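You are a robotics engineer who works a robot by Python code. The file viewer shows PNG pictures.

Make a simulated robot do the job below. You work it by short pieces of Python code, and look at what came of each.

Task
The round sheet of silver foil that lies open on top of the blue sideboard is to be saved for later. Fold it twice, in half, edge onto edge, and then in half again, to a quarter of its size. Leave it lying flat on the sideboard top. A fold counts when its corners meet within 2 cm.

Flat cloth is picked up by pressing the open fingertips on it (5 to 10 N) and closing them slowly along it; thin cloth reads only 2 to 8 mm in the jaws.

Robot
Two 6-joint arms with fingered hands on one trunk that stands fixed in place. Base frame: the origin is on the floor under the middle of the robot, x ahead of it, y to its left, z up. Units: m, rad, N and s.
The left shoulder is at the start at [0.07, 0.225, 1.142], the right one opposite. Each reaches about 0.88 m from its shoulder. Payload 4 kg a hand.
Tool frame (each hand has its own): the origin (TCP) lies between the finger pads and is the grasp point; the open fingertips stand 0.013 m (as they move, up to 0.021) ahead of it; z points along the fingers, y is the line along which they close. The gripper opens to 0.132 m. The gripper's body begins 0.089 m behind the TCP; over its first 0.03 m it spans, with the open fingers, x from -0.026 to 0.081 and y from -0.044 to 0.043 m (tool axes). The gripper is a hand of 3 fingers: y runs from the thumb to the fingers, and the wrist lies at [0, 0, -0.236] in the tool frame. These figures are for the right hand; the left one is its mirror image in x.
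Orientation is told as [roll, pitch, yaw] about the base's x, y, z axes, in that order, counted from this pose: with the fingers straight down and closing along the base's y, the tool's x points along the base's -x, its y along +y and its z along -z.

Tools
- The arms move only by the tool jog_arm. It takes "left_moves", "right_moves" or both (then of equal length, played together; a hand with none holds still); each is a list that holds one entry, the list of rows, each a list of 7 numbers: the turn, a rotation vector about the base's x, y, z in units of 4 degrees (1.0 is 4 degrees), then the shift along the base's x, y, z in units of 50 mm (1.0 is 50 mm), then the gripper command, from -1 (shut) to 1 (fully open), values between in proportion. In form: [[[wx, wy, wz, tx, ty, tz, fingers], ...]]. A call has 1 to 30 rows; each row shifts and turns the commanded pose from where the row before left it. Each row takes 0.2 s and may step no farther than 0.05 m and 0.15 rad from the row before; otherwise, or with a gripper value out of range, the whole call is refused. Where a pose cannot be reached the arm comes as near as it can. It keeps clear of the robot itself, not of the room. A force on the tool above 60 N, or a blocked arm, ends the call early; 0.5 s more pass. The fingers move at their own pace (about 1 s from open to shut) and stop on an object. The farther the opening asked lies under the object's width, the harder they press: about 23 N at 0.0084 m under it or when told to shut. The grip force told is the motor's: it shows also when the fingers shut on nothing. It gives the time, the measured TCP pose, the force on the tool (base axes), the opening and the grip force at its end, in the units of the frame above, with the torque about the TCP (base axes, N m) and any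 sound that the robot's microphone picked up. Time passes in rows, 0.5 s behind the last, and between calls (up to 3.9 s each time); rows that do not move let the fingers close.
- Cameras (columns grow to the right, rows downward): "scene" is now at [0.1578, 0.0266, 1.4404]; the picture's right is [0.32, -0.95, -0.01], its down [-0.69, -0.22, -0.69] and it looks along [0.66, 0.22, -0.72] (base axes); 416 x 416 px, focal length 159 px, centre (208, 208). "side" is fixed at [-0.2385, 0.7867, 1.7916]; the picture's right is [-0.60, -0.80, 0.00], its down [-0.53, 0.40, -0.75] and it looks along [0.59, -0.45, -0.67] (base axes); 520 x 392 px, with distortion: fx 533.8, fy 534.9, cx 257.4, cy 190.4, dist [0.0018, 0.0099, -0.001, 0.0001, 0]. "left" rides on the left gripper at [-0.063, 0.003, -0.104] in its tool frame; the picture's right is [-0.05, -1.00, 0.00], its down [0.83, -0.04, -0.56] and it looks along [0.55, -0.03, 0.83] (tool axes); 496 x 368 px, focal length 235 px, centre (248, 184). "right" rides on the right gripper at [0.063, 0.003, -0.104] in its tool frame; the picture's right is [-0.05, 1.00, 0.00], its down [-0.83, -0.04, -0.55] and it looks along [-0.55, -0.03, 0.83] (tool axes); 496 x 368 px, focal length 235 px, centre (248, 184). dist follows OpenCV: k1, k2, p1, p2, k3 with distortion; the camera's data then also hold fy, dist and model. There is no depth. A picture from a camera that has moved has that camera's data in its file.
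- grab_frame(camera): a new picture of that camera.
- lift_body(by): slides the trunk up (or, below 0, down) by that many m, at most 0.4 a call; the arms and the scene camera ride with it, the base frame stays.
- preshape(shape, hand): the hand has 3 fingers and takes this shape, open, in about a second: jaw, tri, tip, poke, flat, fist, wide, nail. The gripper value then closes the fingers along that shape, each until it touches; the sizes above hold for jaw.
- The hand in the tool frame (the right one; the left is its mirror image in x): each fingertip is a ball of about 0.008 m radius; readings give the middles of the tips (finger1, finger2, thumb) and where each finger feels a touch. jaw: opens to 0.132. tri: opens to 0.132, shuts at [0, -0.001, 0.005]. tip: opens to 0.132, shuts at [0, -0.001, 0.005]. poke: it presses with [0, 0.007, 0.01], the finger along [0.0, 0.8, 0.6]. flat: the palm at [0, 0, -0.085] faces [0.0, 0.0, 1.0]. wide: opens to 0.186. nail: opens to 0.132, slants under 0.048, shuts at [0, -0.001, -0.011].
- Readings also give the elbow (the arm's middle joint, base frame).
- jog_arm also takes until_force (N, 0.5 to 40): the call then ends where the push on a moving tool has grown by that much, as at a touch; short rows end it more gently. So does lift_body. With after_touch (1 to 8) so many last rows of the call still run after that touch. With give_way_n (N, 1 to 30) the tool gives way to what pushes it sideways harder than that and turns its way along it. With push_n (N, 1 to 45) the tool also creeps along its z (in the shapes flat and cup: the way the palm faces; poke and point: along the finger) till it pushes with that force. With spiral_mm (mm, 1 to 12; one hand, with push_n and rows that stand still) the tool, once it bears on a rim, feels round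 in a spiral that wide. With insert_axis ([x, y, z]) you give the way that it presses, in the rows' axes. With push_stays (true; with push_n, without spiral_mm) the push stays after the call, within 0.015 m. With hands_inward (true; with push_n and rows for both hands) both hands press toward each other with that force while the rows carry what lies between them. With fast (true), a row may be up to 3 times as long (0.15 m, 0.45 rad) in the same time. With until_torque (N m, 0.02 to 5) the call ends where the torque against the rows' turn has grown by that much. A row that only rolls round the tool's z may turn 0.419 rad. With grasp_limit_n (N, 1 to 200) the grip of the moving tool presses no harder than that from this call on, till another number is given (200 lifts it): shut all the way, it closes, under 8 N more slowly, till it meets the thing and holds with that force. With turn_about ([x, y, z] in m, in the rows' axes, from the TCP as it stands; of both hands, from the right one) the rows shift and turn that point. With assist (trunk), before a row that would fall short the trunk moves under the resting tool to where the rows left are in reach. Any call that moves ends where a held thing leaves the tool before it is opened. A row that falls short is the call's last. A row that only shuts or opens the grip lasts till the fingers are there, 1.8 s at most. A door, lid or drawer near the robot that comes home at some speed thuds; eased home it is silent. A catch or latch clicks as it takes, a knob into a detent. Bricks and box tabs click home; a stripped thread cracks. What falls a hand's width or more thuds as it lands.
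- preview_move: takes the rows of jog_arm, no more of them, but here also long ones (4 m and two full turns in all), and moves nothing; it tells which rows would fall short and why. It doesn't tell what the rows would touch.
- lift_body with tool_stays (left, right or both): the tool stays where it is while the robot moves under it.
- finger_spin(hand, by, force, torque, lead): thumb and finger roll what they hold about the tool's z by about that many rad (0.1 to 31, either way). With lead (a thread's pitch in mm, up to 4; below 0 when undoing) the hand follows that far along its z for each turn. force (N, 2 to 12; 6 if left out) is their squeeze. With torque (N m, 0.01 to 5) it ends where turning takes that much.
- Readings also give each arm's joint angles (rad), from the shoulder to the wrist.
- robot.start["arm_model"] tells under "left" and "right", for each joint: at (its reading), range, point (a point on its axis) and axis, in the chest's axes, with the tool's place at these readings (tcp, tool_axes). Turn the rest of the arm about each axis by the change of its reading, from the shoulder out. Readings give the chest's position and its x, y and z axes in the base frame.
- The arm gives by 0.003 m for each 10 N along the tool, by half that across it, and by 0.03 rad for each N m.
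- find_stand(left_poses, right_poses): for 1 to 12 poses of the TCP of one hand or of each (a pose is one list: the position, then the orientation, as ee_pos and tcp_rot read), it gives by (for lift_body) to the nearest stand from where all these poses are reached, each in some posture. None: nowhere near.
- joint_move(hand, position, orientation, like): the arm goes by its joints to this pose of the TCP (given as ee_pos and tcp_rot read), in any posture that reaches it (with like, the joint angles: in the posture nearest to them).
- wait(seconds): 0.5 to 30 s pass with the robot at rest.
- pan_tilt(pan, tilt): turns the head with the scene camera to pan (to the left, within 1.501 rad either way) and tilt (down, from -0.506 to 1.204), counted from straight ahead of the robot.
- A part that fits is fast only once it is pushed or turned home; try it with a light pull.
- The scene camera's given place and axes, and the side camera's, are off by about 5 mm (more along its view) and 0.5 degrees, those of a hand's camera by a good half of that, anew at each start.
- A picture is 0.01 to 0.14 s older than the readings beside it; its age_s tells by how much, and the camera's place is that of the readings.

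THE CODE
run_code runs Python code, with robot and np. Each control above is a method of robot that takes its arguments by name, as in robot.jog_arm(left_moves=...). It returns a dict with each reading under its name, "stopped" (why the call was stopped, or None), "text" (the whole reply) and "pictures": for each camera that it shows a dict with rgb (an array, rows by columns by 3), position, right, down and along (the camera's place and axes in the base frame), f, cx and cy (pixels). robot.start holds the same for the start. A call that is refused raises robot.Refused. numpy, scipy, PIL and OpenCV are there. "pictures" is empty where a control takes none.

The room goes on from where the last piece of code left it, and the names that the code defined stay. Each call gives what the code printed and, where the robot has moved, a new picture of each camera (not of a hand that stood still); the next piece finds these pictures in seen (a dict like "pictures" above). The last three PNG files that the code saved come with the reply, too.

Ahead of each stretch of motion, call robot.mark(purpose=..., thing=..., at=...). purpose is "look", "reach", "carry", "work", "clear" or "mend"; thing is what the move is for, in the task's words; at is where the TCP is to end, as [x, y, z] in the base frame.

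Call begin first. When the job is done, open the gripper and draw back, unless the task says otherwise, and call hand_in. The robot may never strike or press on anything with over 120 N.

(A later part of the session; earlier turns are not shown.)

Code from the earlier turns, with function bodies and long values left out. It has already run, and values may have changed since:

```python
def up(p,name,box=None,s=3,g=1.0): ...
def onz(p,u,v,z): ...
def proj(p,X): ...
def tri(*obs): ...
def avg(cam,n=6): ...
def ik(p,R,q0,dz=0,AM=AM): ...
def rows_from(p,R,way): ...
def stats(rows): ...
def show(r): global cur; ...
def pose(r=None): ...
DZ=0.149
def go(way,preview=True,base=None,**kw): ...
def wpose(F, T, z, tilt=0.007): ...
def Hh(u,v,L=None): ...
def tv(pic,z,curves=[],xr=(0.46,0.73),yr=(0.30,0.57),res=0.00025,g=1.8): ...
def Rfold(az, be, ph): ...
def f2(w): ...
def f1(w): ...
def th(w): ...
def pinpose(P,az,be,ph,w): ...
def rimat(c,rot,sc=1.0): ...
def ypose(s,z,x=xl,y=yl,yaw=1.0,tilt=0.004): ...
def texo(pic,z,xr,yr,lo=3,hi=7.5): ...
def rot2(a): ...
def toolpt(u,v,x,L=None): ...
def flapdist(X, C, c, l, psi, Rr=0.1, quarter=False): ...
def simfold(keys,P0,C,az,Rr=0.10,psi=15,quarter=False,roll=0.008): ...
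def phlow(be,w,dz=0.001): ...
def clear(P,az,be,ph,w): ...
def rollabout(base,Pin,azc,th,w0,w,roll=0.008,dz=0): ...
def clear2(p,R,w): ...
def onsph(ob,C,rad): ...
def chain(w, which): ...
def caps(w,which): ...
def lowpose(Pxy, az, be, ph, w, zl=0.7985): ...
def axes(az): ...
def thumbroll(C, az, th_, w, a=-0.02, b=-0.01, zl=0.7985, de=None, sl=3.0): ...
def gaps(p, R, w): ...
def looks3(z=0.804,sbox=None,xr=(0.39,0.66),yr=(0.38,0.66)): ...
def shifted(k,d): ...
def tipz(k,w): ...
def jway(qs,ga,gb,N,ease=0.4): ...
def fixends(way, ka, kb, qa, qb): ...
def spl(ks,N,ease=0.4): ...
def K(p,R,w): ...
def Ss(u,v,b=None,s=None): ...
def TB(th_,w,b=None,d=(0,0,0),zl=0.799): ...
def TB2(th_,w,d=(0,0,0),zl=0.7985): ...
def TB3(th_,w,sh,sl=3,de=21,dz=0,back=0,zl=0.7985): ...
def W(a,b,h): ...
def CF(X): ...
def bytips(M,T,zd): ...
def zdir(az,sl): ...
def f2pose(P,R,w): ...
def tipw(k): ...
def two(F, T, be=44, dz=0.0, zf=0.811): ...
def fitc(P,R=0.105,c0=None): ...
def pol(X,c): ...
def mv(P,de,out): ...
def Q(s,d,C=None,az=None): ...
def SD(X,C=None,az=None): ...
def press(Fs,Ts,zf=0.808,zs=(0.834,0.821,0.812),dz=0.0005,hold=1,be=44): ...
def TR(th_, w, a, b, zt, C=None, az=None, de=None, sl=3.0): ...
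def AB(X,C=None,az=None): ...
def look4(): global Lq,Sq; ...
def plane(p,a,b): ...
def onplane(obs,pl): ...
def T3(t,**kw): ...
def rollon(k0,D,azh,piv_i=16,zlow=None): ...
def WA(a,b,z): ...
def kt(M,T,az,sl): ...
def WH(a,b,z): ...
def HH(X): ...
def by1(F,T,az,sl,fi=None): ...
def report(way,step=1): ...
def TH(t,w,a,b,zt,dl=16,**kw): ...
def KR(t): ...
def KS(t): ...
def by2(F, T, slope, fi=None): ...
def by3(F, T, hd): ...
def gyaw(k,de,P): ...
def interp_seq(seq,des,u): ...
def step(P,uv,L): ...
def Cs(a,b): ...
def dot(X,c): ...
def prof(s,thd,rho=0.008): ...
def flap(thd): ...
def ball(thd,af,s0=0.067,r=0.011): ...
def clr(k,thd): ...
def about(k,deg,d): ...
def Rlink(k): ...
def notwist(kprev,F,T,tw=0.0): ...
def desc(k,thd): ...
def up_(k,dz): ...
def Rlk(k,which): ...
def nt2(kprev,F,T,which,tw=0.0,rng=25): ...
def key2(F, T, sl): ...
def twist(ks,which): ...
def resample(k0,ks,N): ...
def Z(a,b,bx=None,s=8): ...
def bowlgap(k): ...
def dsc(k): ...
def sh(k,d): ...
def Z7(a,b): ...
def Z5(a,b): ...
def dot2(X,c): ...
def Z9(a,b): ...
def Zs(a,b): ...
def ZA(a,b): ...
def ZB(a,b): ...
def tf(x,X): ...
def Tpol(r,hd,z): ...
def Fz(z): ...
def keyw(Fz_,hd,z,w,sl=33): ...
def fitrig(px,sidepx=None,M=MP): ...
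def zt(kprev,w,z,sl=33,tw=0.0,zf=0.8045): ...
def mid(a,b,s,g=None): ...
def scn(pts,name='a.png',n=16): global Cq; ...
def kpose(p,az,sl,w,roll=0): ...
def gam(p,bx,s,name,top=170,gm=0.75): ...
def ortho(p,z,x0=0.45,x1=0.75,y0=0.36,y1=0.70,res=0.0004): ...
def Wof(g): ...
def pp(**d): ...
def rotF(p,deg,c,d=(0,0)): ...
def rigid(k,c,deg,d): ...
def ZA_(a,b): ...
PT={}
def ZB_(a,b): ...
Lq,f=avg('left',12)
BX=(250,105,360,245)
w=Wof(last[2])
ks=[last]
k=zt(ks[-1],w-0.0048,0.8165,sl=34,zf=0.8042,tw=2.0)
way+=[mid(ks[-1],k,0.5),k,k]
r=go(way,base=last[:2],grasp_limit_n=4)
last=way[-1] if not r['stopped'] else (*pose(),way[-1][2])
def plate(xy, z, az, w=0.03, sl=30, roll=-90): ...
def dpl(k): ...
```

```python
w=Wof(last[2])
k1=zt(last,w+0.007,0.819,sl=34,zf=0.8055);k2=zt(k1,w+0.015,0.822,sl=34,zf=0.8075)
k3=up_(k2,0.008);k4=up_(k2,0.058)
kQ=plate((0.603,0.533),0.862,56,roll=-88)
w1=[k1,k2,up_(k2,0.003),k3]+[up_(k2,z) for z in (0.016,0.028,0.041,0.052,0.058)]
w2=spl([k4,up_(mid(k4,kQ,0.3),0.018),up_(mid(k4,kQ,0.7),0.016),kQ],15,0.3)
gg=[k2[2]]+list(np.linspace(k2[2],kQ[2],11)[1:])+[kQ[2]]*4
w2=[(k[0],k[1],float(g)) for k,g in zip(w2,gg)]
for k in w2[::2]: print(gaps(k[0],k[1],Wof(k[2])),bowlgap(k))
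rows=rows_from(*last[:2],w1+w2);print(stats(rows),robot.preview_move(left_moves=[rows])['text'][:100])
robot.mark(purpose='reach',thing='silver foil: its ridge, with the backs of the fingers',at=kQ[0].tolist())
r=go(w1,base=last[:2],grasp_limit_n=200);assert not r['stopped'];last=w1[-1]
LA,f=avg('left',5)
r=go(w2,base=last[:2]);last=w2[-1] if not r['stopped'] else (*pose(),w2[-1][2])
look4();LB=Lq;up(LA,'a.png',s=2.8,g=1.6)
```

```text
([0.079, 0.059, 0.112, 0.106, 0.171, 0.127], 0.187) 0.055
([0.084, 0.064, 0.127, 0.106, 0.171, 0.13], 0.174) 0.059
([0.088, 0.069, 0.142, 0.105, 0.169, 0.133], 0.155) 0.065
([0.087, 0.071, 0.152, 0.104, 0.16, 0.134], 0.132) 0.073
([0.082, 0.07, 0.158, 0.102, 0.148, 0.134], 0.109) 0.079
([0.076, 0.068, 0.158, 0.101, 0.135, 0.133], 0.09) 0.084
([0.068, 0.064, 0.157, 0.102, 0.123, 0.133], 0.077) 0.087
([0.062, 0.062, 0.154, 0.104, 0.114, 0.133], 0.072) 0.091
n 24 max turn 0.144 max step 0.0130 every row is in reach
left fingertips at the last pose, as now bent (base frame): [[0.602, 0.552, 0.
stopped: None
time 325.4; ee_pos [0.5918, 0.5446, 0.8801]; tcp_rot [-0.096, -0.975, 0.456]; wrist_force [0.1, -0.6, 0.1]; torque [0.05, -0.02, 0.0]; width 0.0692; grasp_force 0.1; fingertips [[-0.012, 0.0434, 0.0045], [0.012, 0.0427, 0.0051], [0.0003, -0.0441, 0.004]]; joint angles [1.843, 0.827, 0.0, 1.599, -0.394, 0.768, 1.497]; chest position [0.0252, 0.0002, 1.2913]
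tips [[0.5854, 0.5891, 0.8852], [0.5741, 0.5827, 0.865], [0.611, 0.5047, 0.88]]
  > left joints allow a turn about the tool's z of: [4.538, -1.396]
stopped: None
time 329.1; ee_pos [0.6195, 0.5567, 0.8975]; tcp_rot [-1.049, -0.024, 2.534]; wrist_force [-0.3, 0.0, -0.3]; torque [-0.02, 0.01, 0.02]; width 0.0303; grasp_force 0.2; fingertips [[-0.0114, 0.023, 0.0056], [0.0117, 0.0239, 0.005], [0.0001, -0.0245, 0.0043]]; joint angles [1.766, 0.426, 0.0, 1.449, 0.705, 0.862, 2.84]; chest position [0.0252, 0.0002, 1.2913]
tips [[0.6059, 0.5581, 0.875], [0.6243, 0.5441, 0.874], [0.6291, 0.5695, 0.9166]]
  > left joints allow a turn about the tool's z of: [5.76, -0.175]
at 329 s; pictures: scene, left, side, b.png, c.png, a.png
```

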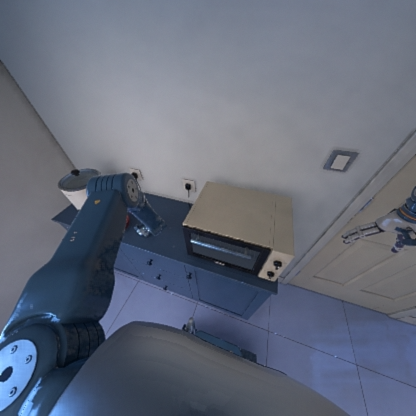

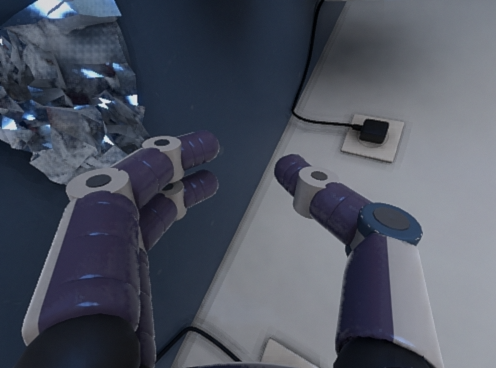

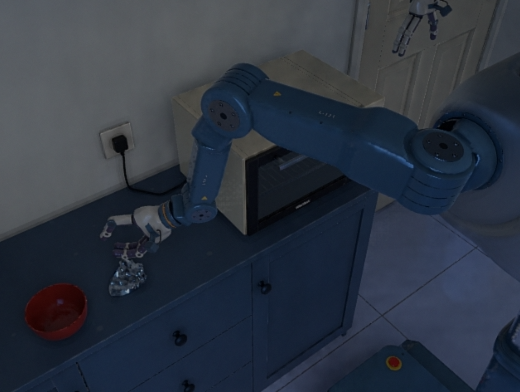

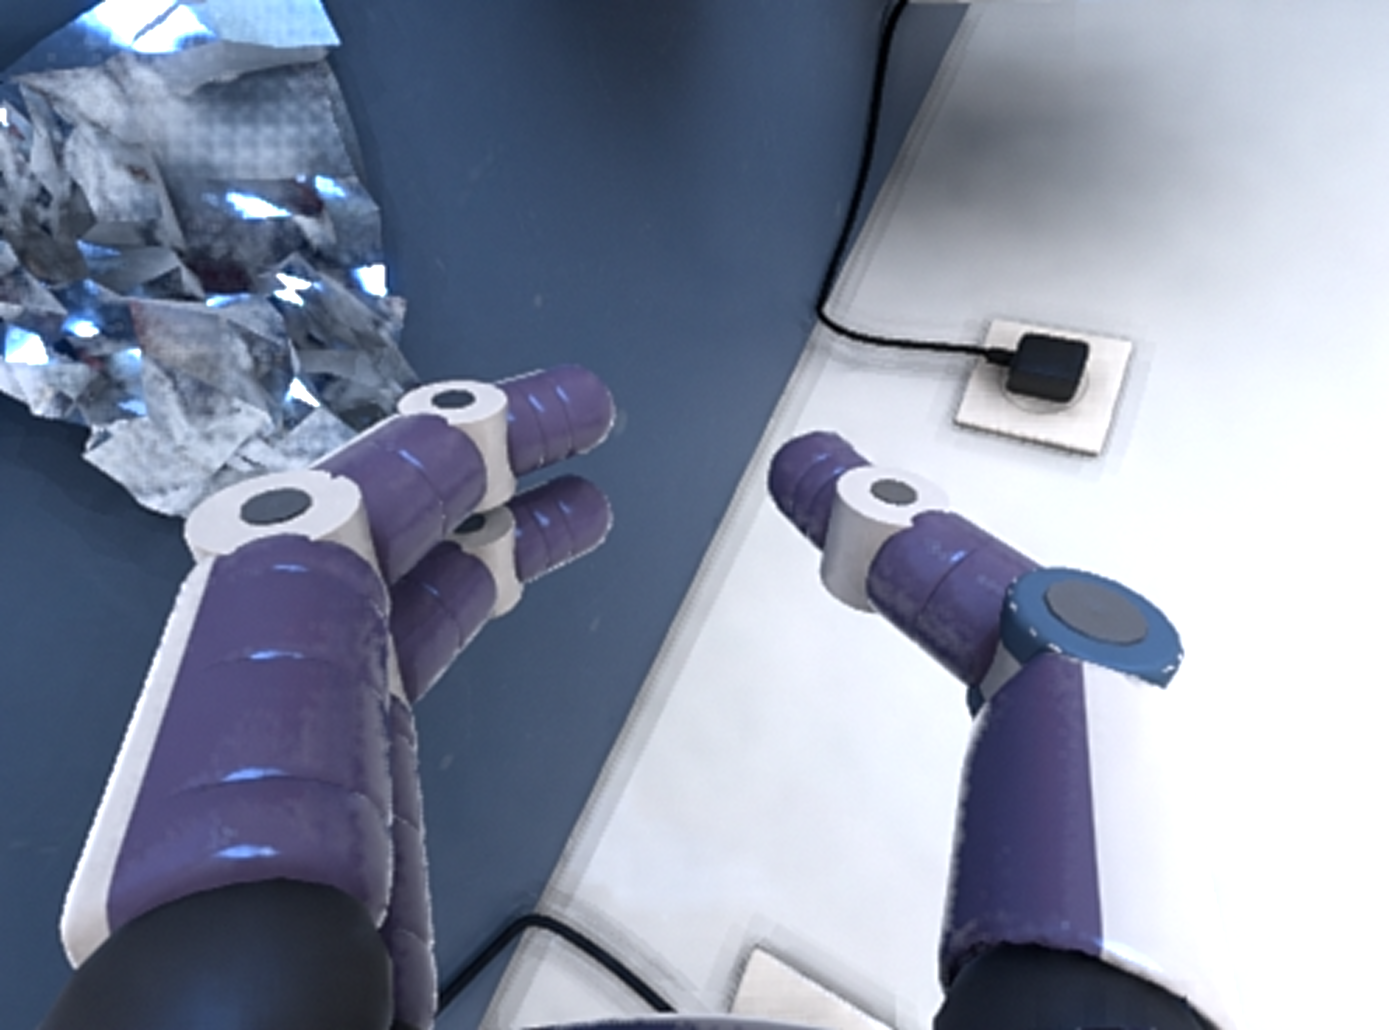

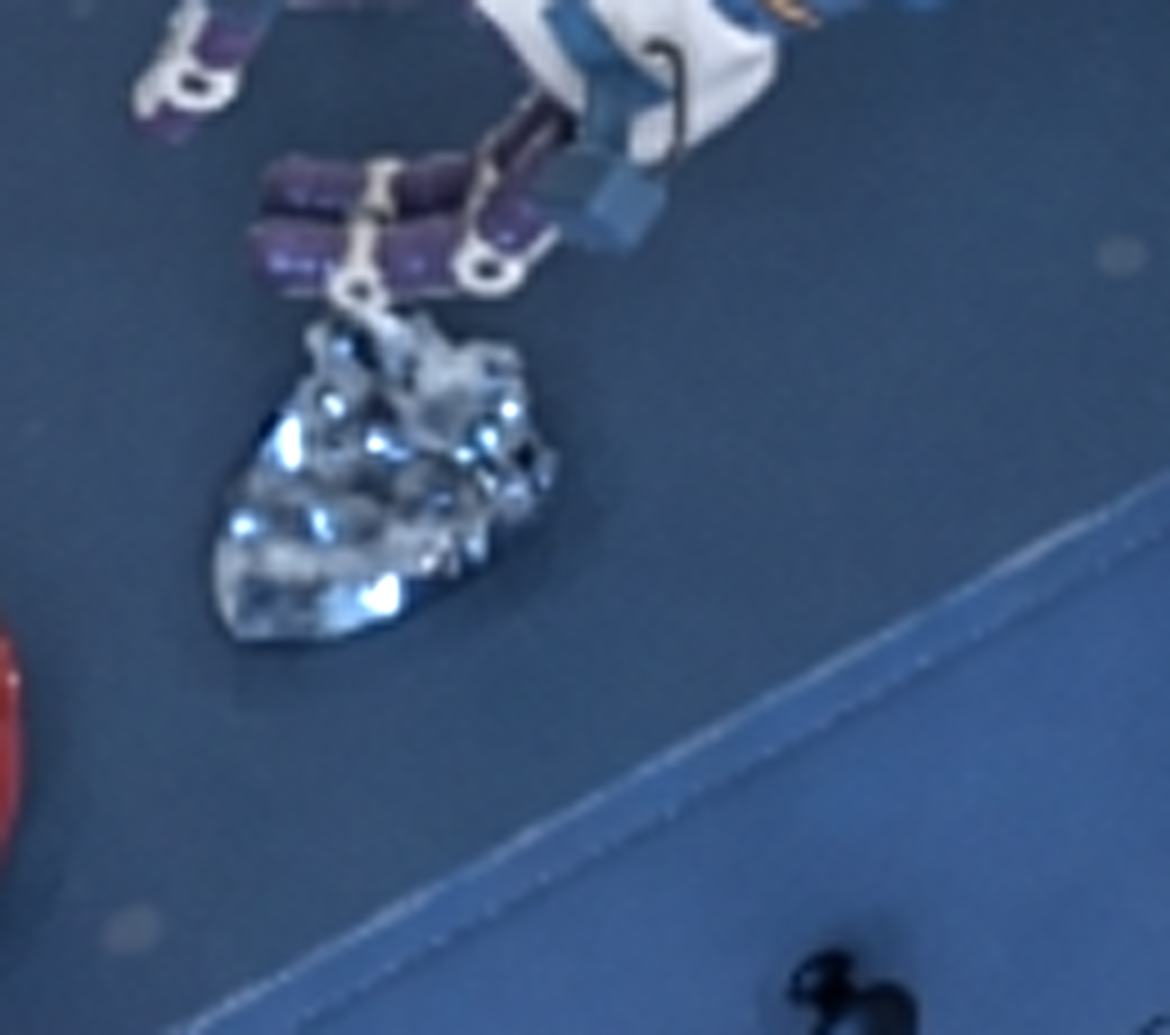

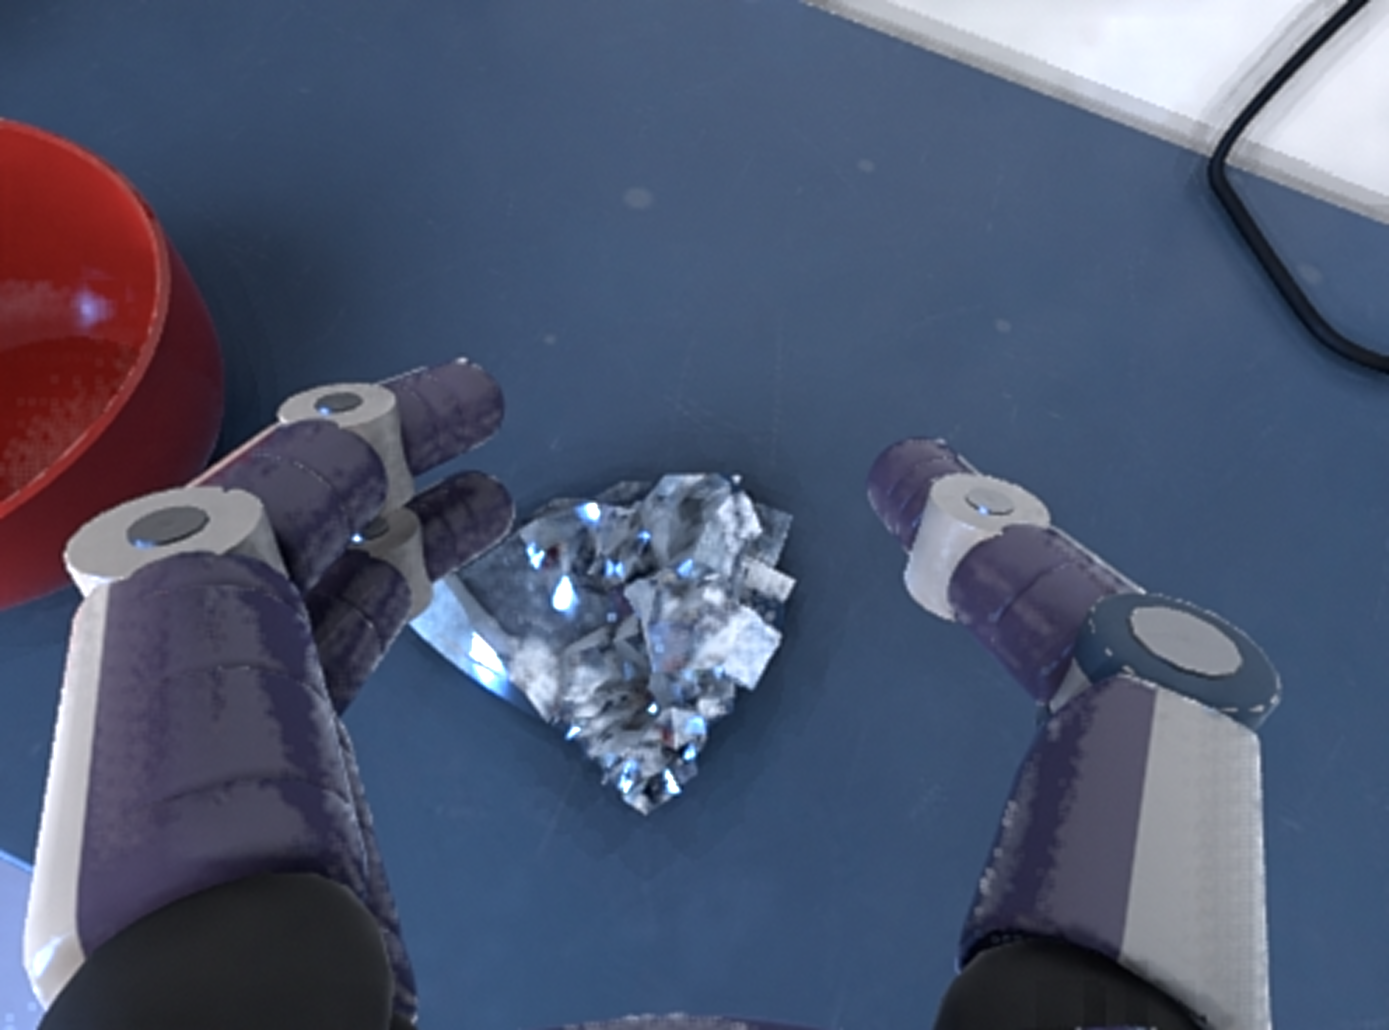

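```python
BXA=(140,155,295,297);gam(LA,BXA,8,'a.png')
for z in (0.803,0.81,0.82,0.83,0.84): print(z,[onz(*Hh(*p,LA),z).round(3).tolist() for p in [(793,515),(796,580),(783,602),(782,634),(752,690),(728,476),(667,475),(647,815)]])
for n,a,b in [('H',(752,690),(82,458)),('G',(782,634),(160,515)),('Pin',(625,589),(131,301)),('C2',(441,577),(340,43))]:
    X,e=tri(Hh(*a,LA),Hh(*b,LB));print(n,X.round(4),np.round(e[0],4))
```

```text
0.803 [[0.632, 0.517, 0.803], [0.612, 0.509, 0.803], [0.604, 0.51, 0.803], [0.595, 0.507, 0.803], [0.577, 0.51, 0.803], [0.636, 0.541, 0.803], [0.627, 0.558, 0.803], [0.536, 0.523, 0.803]]
0.81 [[0.629, 0.518, 0.81], [0.61, 0.51, 0.81], [0.602, 0.511, 0.81], [0.593, 0.508, 0.81], [0.576, 0.51, 0.81], [0.632, 0.54, 0.81], [0.624, 0.557, 0.81], [0.537, 0.524, 0.81]]
0.82 [[0.624, 0.518, 0.82], [0.606, 0.511, 0.82], [0.599, 0.512, 0.82], [0.59, 0.51, 0.82], [0.574, 0.512, 0.82], [0.627, 0.54, 0.82], [0.62, 0.556, 0.82], [0.537, 0.524, 0.82]]
0.83 [[0.619, 0.519, 0.83], [0.602, 0.512, 0.83], [0.595, 0.513, 0.83], [0.587, 0.511, 0.83], [0.572, 0.513, 0.83], [0.622, 0.539, 0.83], [0.615, 0.555, 0.83], [0.537, 0.524, 0.83]]
0.84 [[0.614, 0.52, 0.84], [0.598, 0.514, 0.84], [0.592, 0.515, 0.84], [0.585, 0.512, 0.84], [0.57, 0.514, 0.84], [0.617, 0.539, 0.84], [0.61, 0.553, 0.84], [0.537, 0.525, 0.84]]
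H [0.5712 0.5127 0.834 ] 0.0006
G [0.5884 0.5097 0.8274] 0.0008
Pin [0.6154 0.5613 0.7031] 0.0055
C2 [0.5674 0.5972 0.8187] 0.0001
at 329 s; pictures: a.png
```

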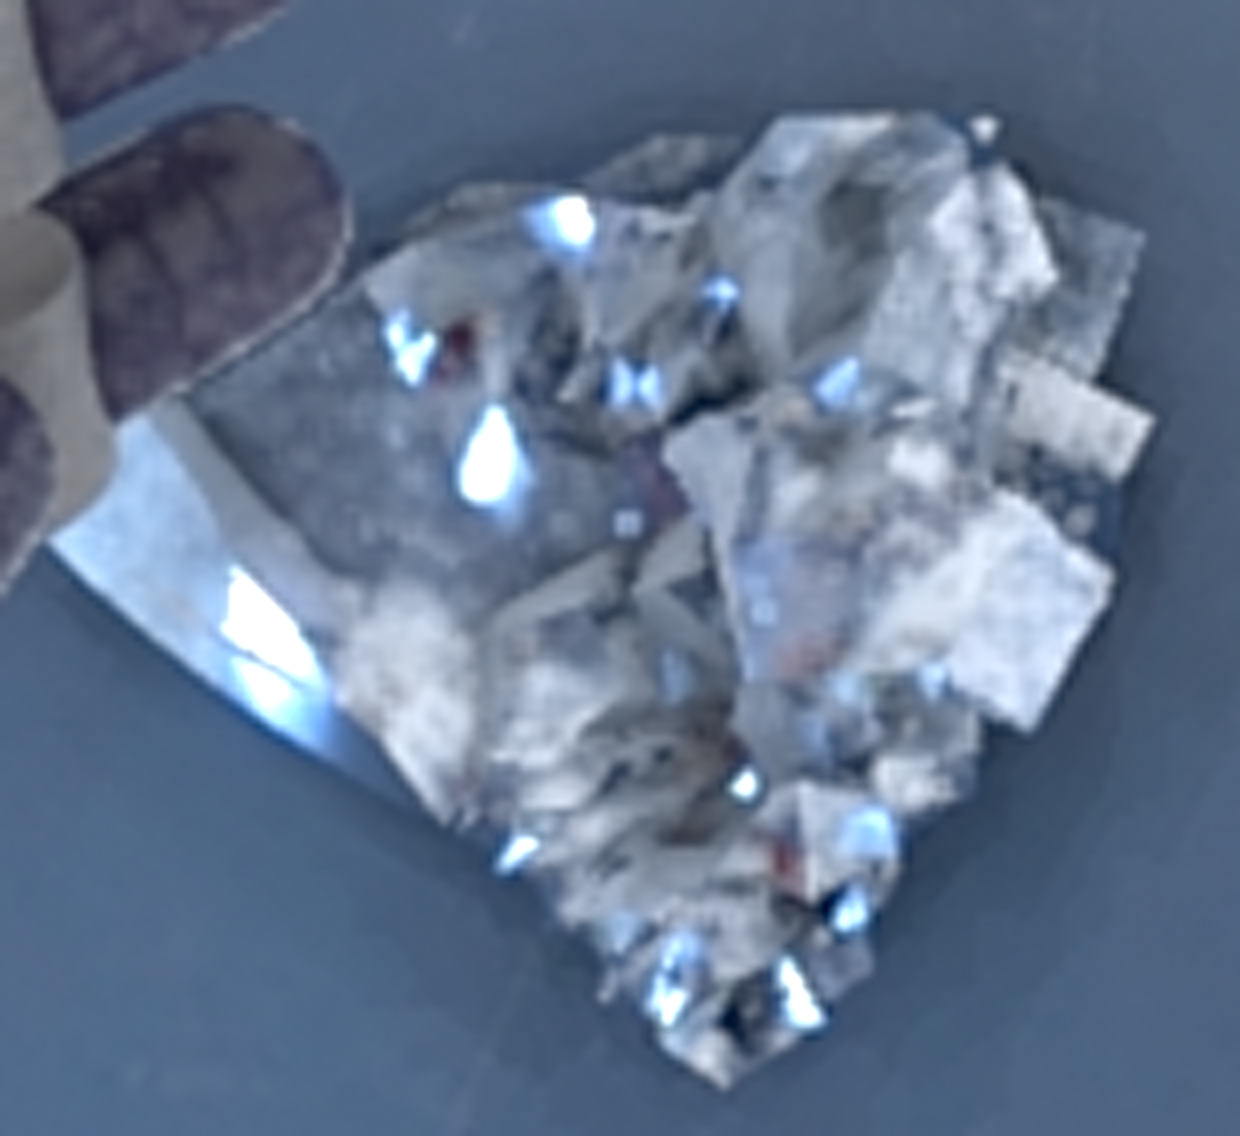

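```python
def PL(x,y,z,az=56): 
    k=plate((x,y),z,az,roll=-88);return (k[0],k[1],last[2])
way=[PL(0.601,0.535,0.853),PL(0.600,0.536,0.846),PL(0.600,0.536,0.840),PL(0.601,0.5355,0.835),PL(0.602,0.535,0.830),PL(0.603,0.5345,0.825),PL(0.604,0.534,0.820)]
robot.mark(purpose='work',thing='silver foil: press it flat',at=way[-1][0].tolist())
r=go(way,base=last[:2]);last=way[-1] if not r['stopped'] else (*pose(),way[-1][2])
look4()
```

```text
stopped: None
time 331.5; ee_pos [0.62, 0.5568, 0.8564]; tcp_rot [-1.046, -0.023, 2.533]; wrist_force [0.7, 0.2, 0.6]; torque [0.01, -0.02, -0.02]; width 0.0303; grasp_force 0.0; fingertips [[-0.0114, 0.023, 0.0056], [0.0117, 0.0239, 0.005], [0.0001, -0.0245, 0.0043]]; joint angles [1.625, 0.386, 0.0, 1.316, 0.724, 0.827, 2.883]; chest position [0.0252, 0.0002, 1.2913]
tips [[0.6064, 0.5581, 0.834], [0.6248, 0.5441, 0.8329], [0.6296, 0.5696, 0.8754]]
  > left joints allow a turn about the tool's z of: [5.76, -0.175]
at 332 s; pictures: scene, left, side, b.png, c.png
```

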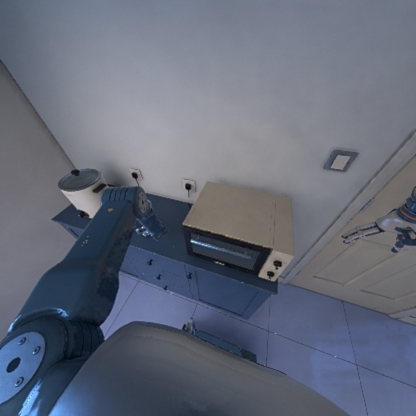

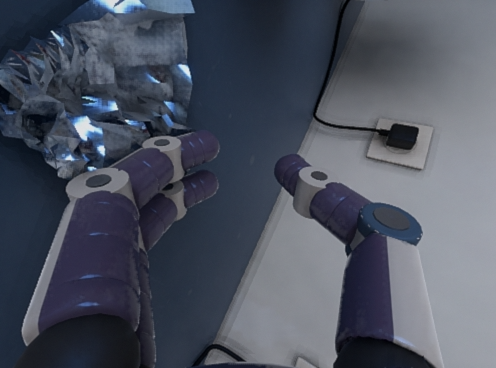

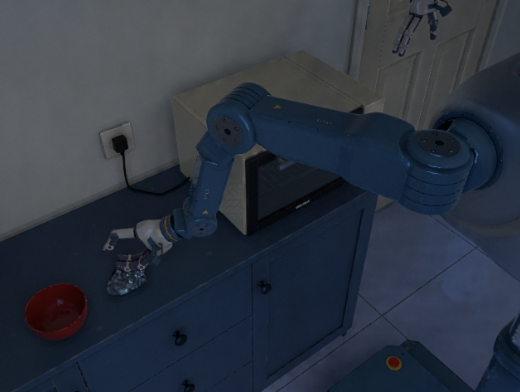

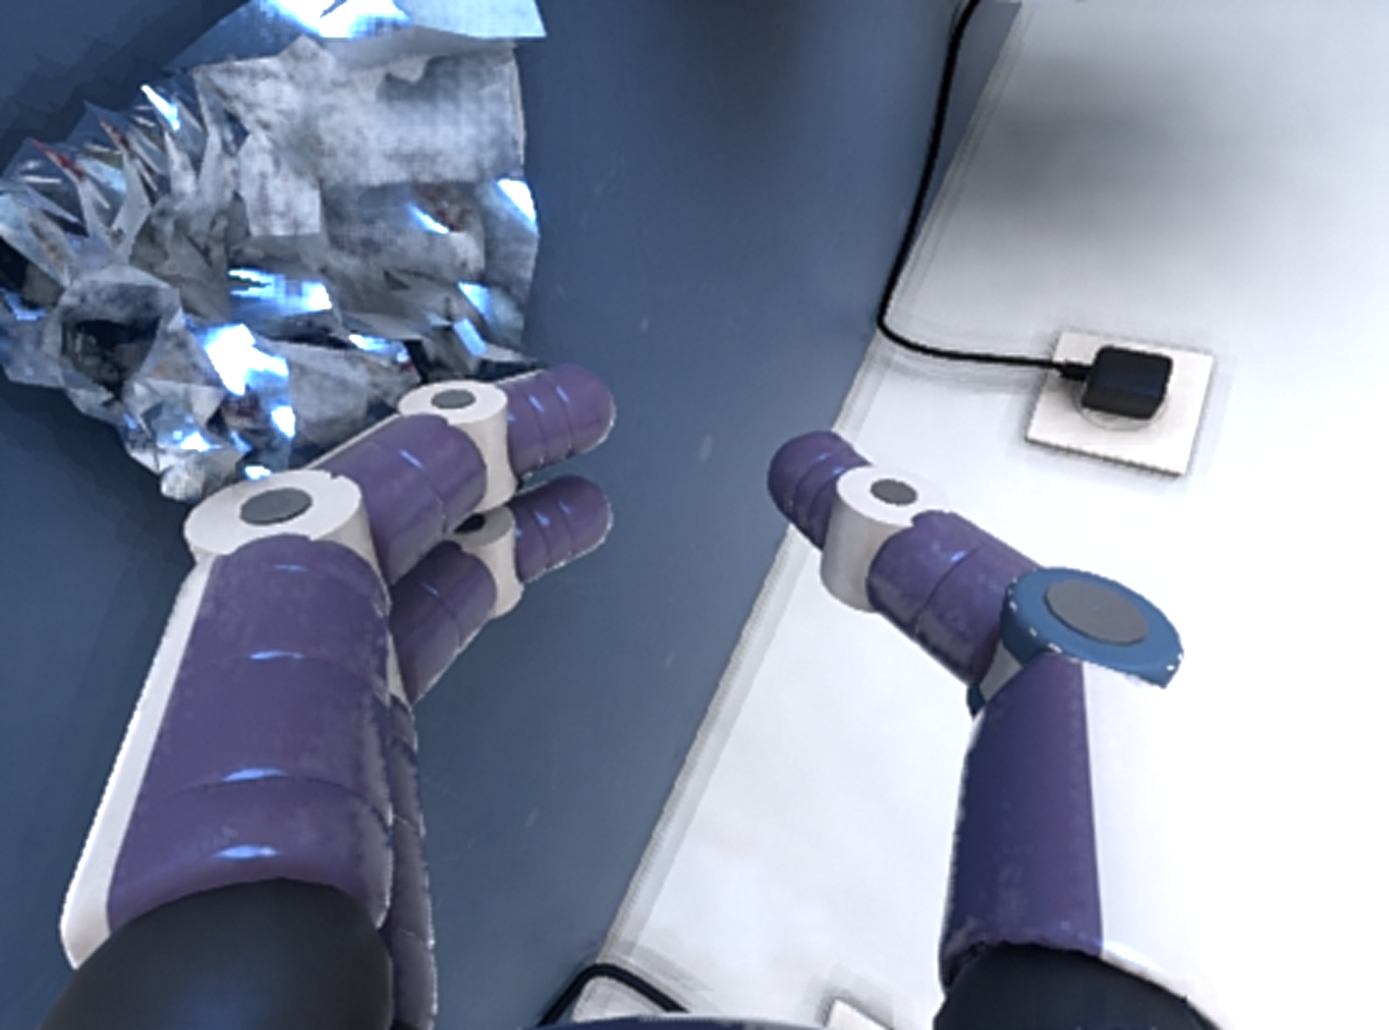

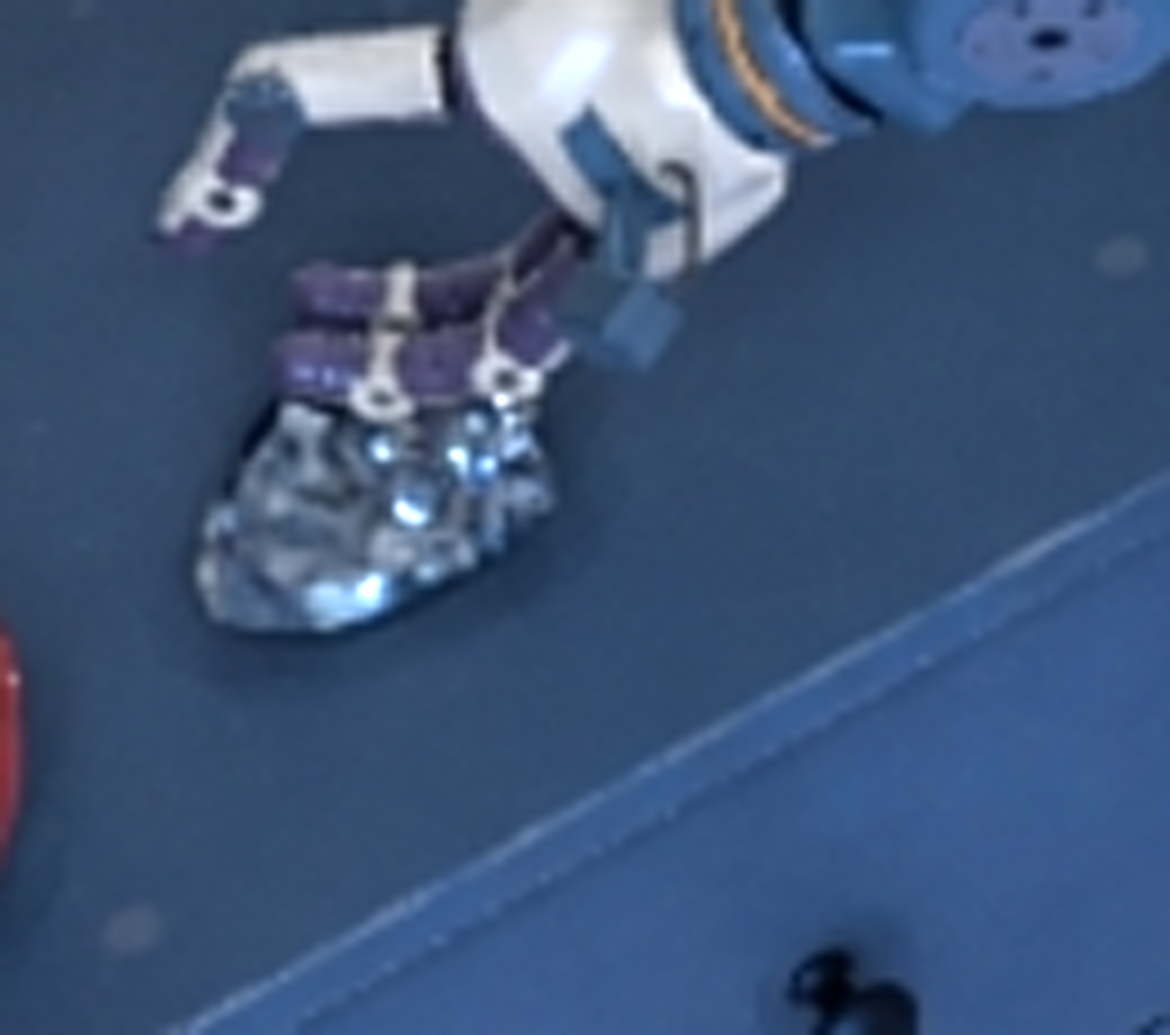

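```python
way=[PL(0.605,0.5335,0.816),PL(0.606,0.533,0.812),PL(0.6065,0.5325,0.808),PL(0.607,0.532,0.805),PL(0.607,0.532,0.8025),PL(0.607,0.532,0.801)]
robot.mark(purpose='work',thing='silver foil: press it flat',at=way[-1][0].tolist())
r=go(way,base=last[:2]);last=way[-1] if not r['stopped'] else (*pose(),way[-1][2])
look4()
```

```text
stopped: None
time 333.1; ee_pos [0.6239, 0.5548, 0.838]; tcp_rot [-1.048, -0.03, 2.541]; wrist_force [0.5, -1.1, 1.8]; torque [-0.05, 0.02, 0.01]; width 0.0294; grasp_force 0.1; fingertips [[-0.0118, 0.0215, 0.0043], [0.0124, 0.0223, 0.0054], [0.0001, -0.0245, 0.0043]]; joint angles [1.552, 0.356, 0.0, 1.229, 0.771, 0.805, 2.875]; chest position [0.0249, -0.0, 1.2913]
tips [[0.6097, 0.556, 0.8176], [0.6299, 0.5428, 0.8156], [0.6335, 0.5676, 0.8571]]
  > left joints allow a turn about the tool's z of: [5.76, -0.175]
at 333 s; pictures: scene, left, side, b.png, c.png
```

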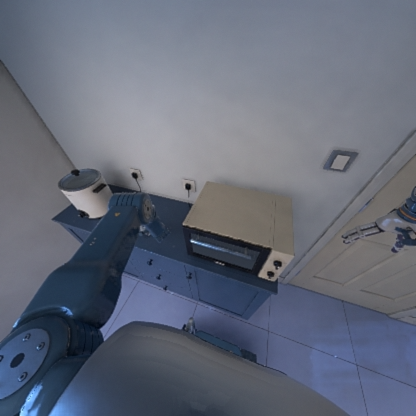

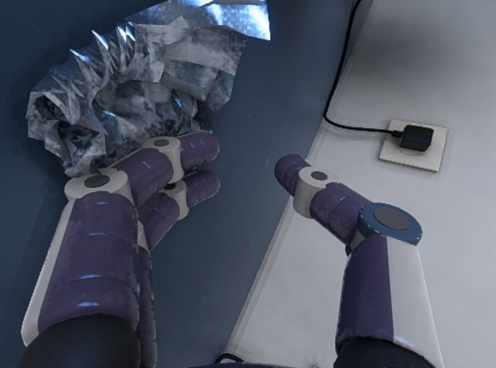

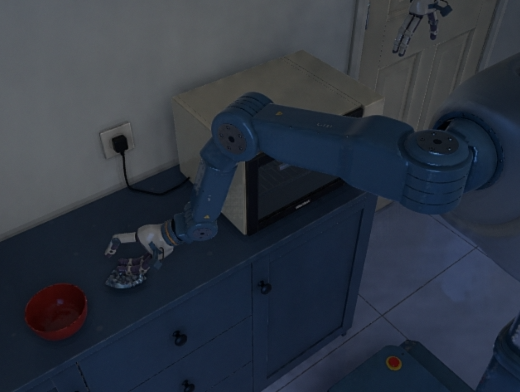

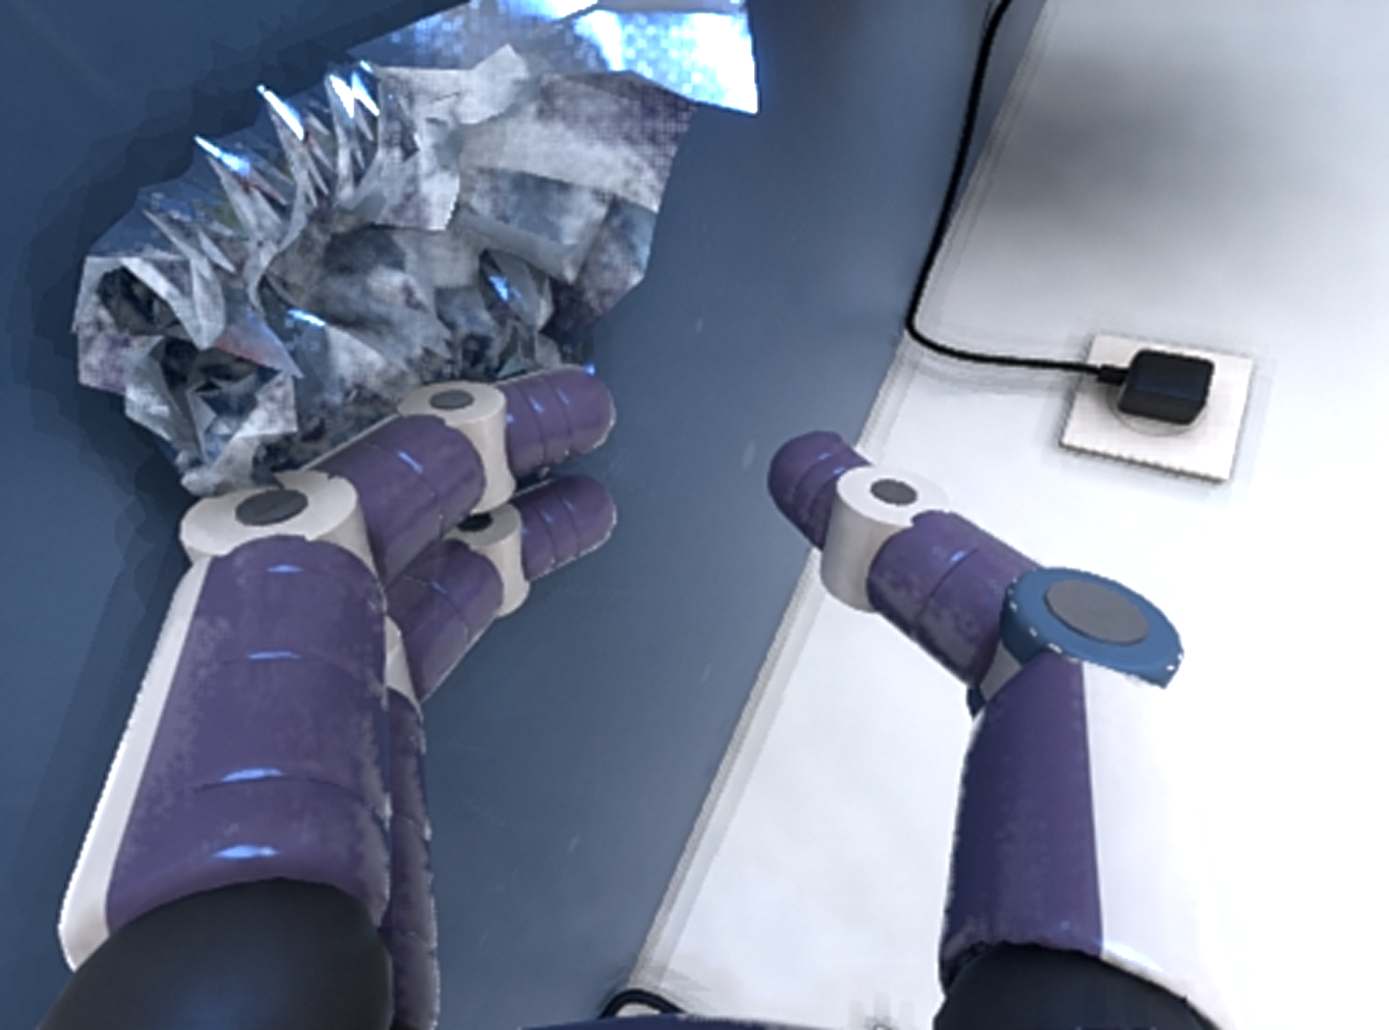

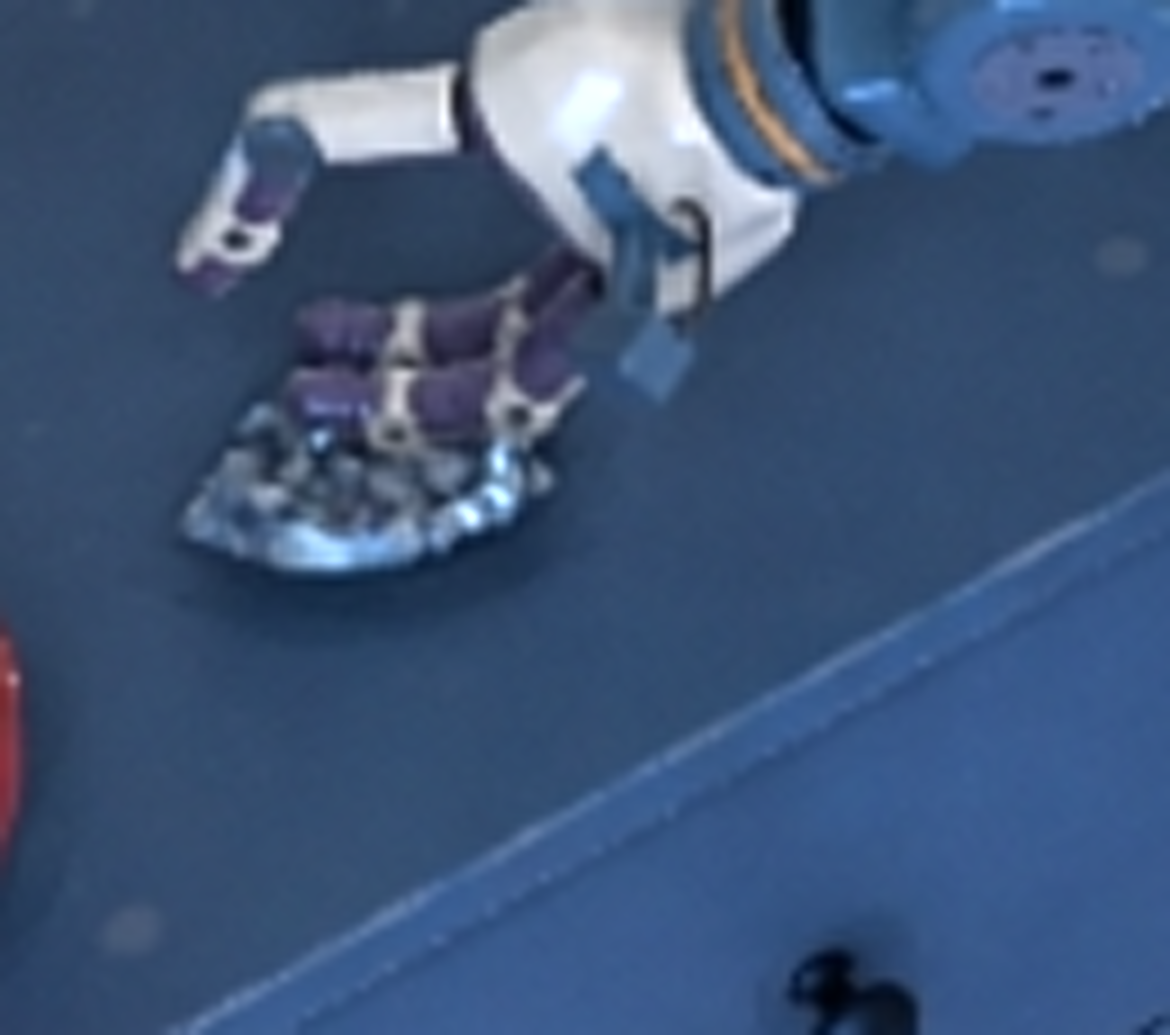

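```python
import inspect
look4()
```

```text
at 333 s; pictures: b.png, c.png
```

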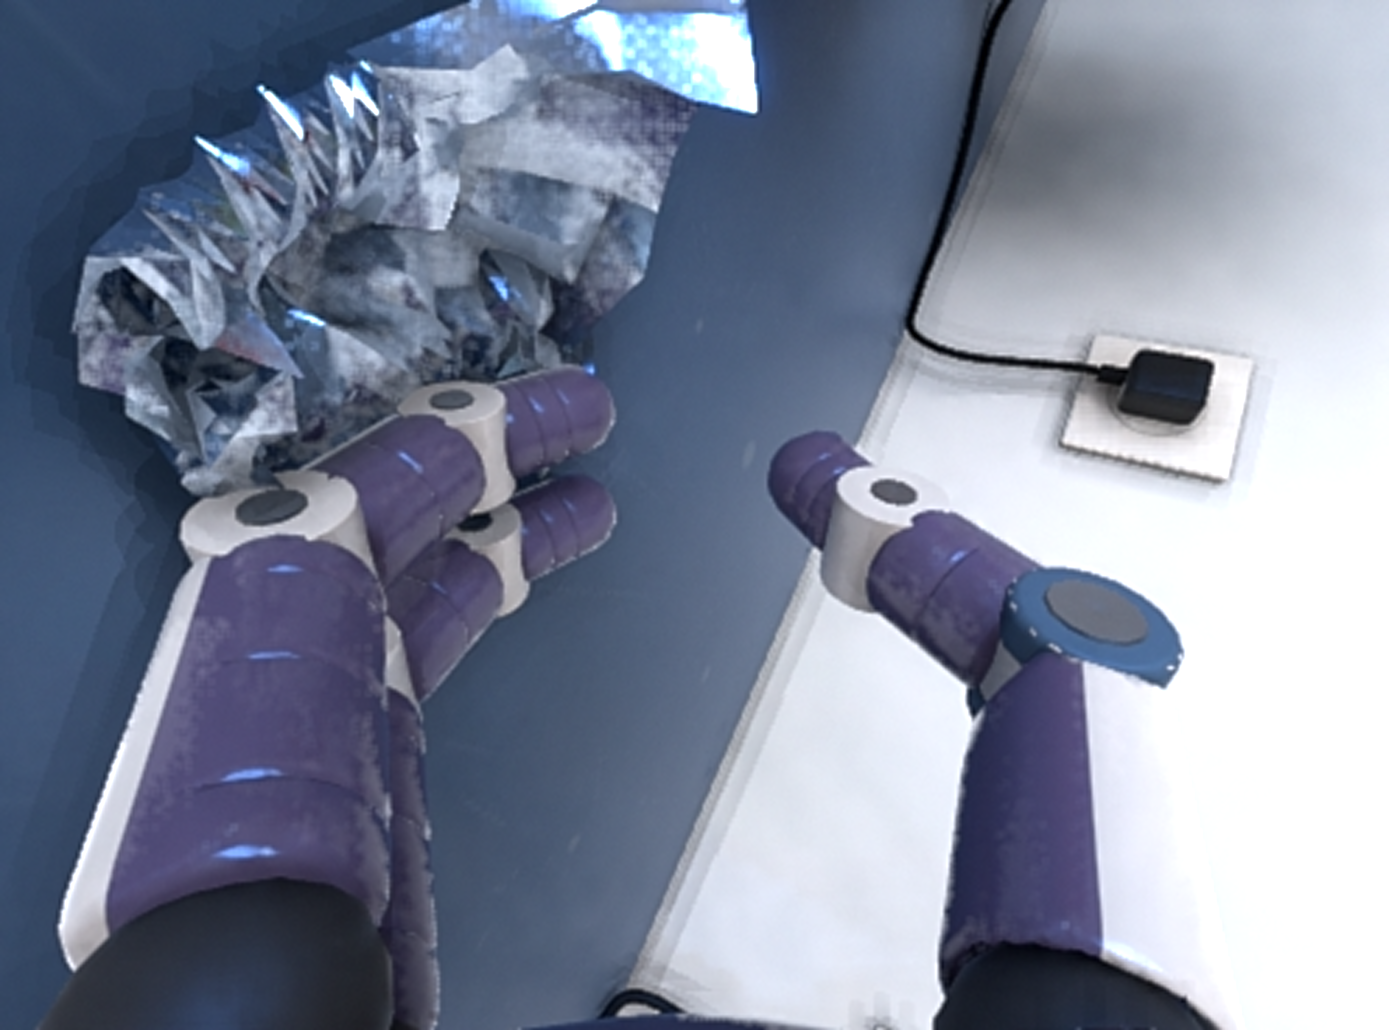

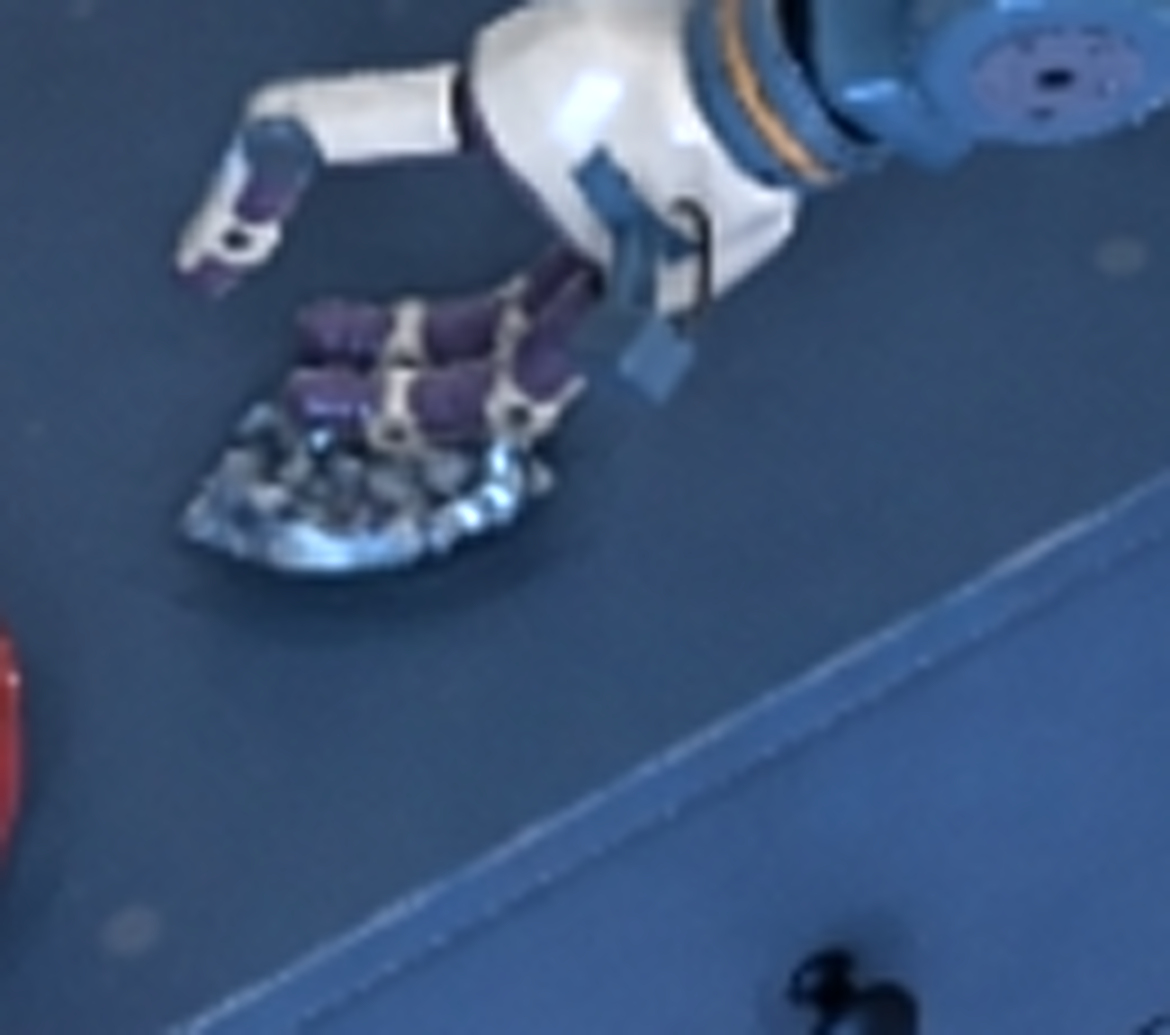

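```python
robot.mark(purpose="work",thing="flatten the folded foil",at=PL(0.603,0.536,0.835)[0].tolist())
way=[PL(0.607,0.532,z) for z in (0.803,0.806,0.809,0.813,0.817,0.822)]+[PL(0.606,0.533,0.828),PL(0.603,0.536,0.835)]
r=go(way,base=last[:2]);last=way[-1]
look4()
```

```text
stopped: None
time 335.5; ee_pos [0.6214, 0.5588, 0.8714]; tcp_rot [-1.048, -0.026, 2.535]; wrist_force [-0.3, 0.2, -0.2]; torque [0.01, 0.03, -0.01]; width 0.0295; grasp_force 0.0; fingertips [[-0.012, 0.0231, 0.0053], [0.0124, 0.0223, 0.0054], [0.0001, -0.0245, 0.0043]]; joint angles [1.672, 0.401, 0.0, 1.358, 0.721, 0.838, 2.864]; chest position [0.0254, 0.0002, 1.2913]
tips [[0.6071, 0.5603, 0.8491], [0.6274, 0.5468, 0.8491], [0.631, 0.5716, 0.8905]]
  > left joints allow a turn about the tool's z of: [5.76, -0.175]
at 335 s; pictures: scene, left, side, b.png, c.png
```

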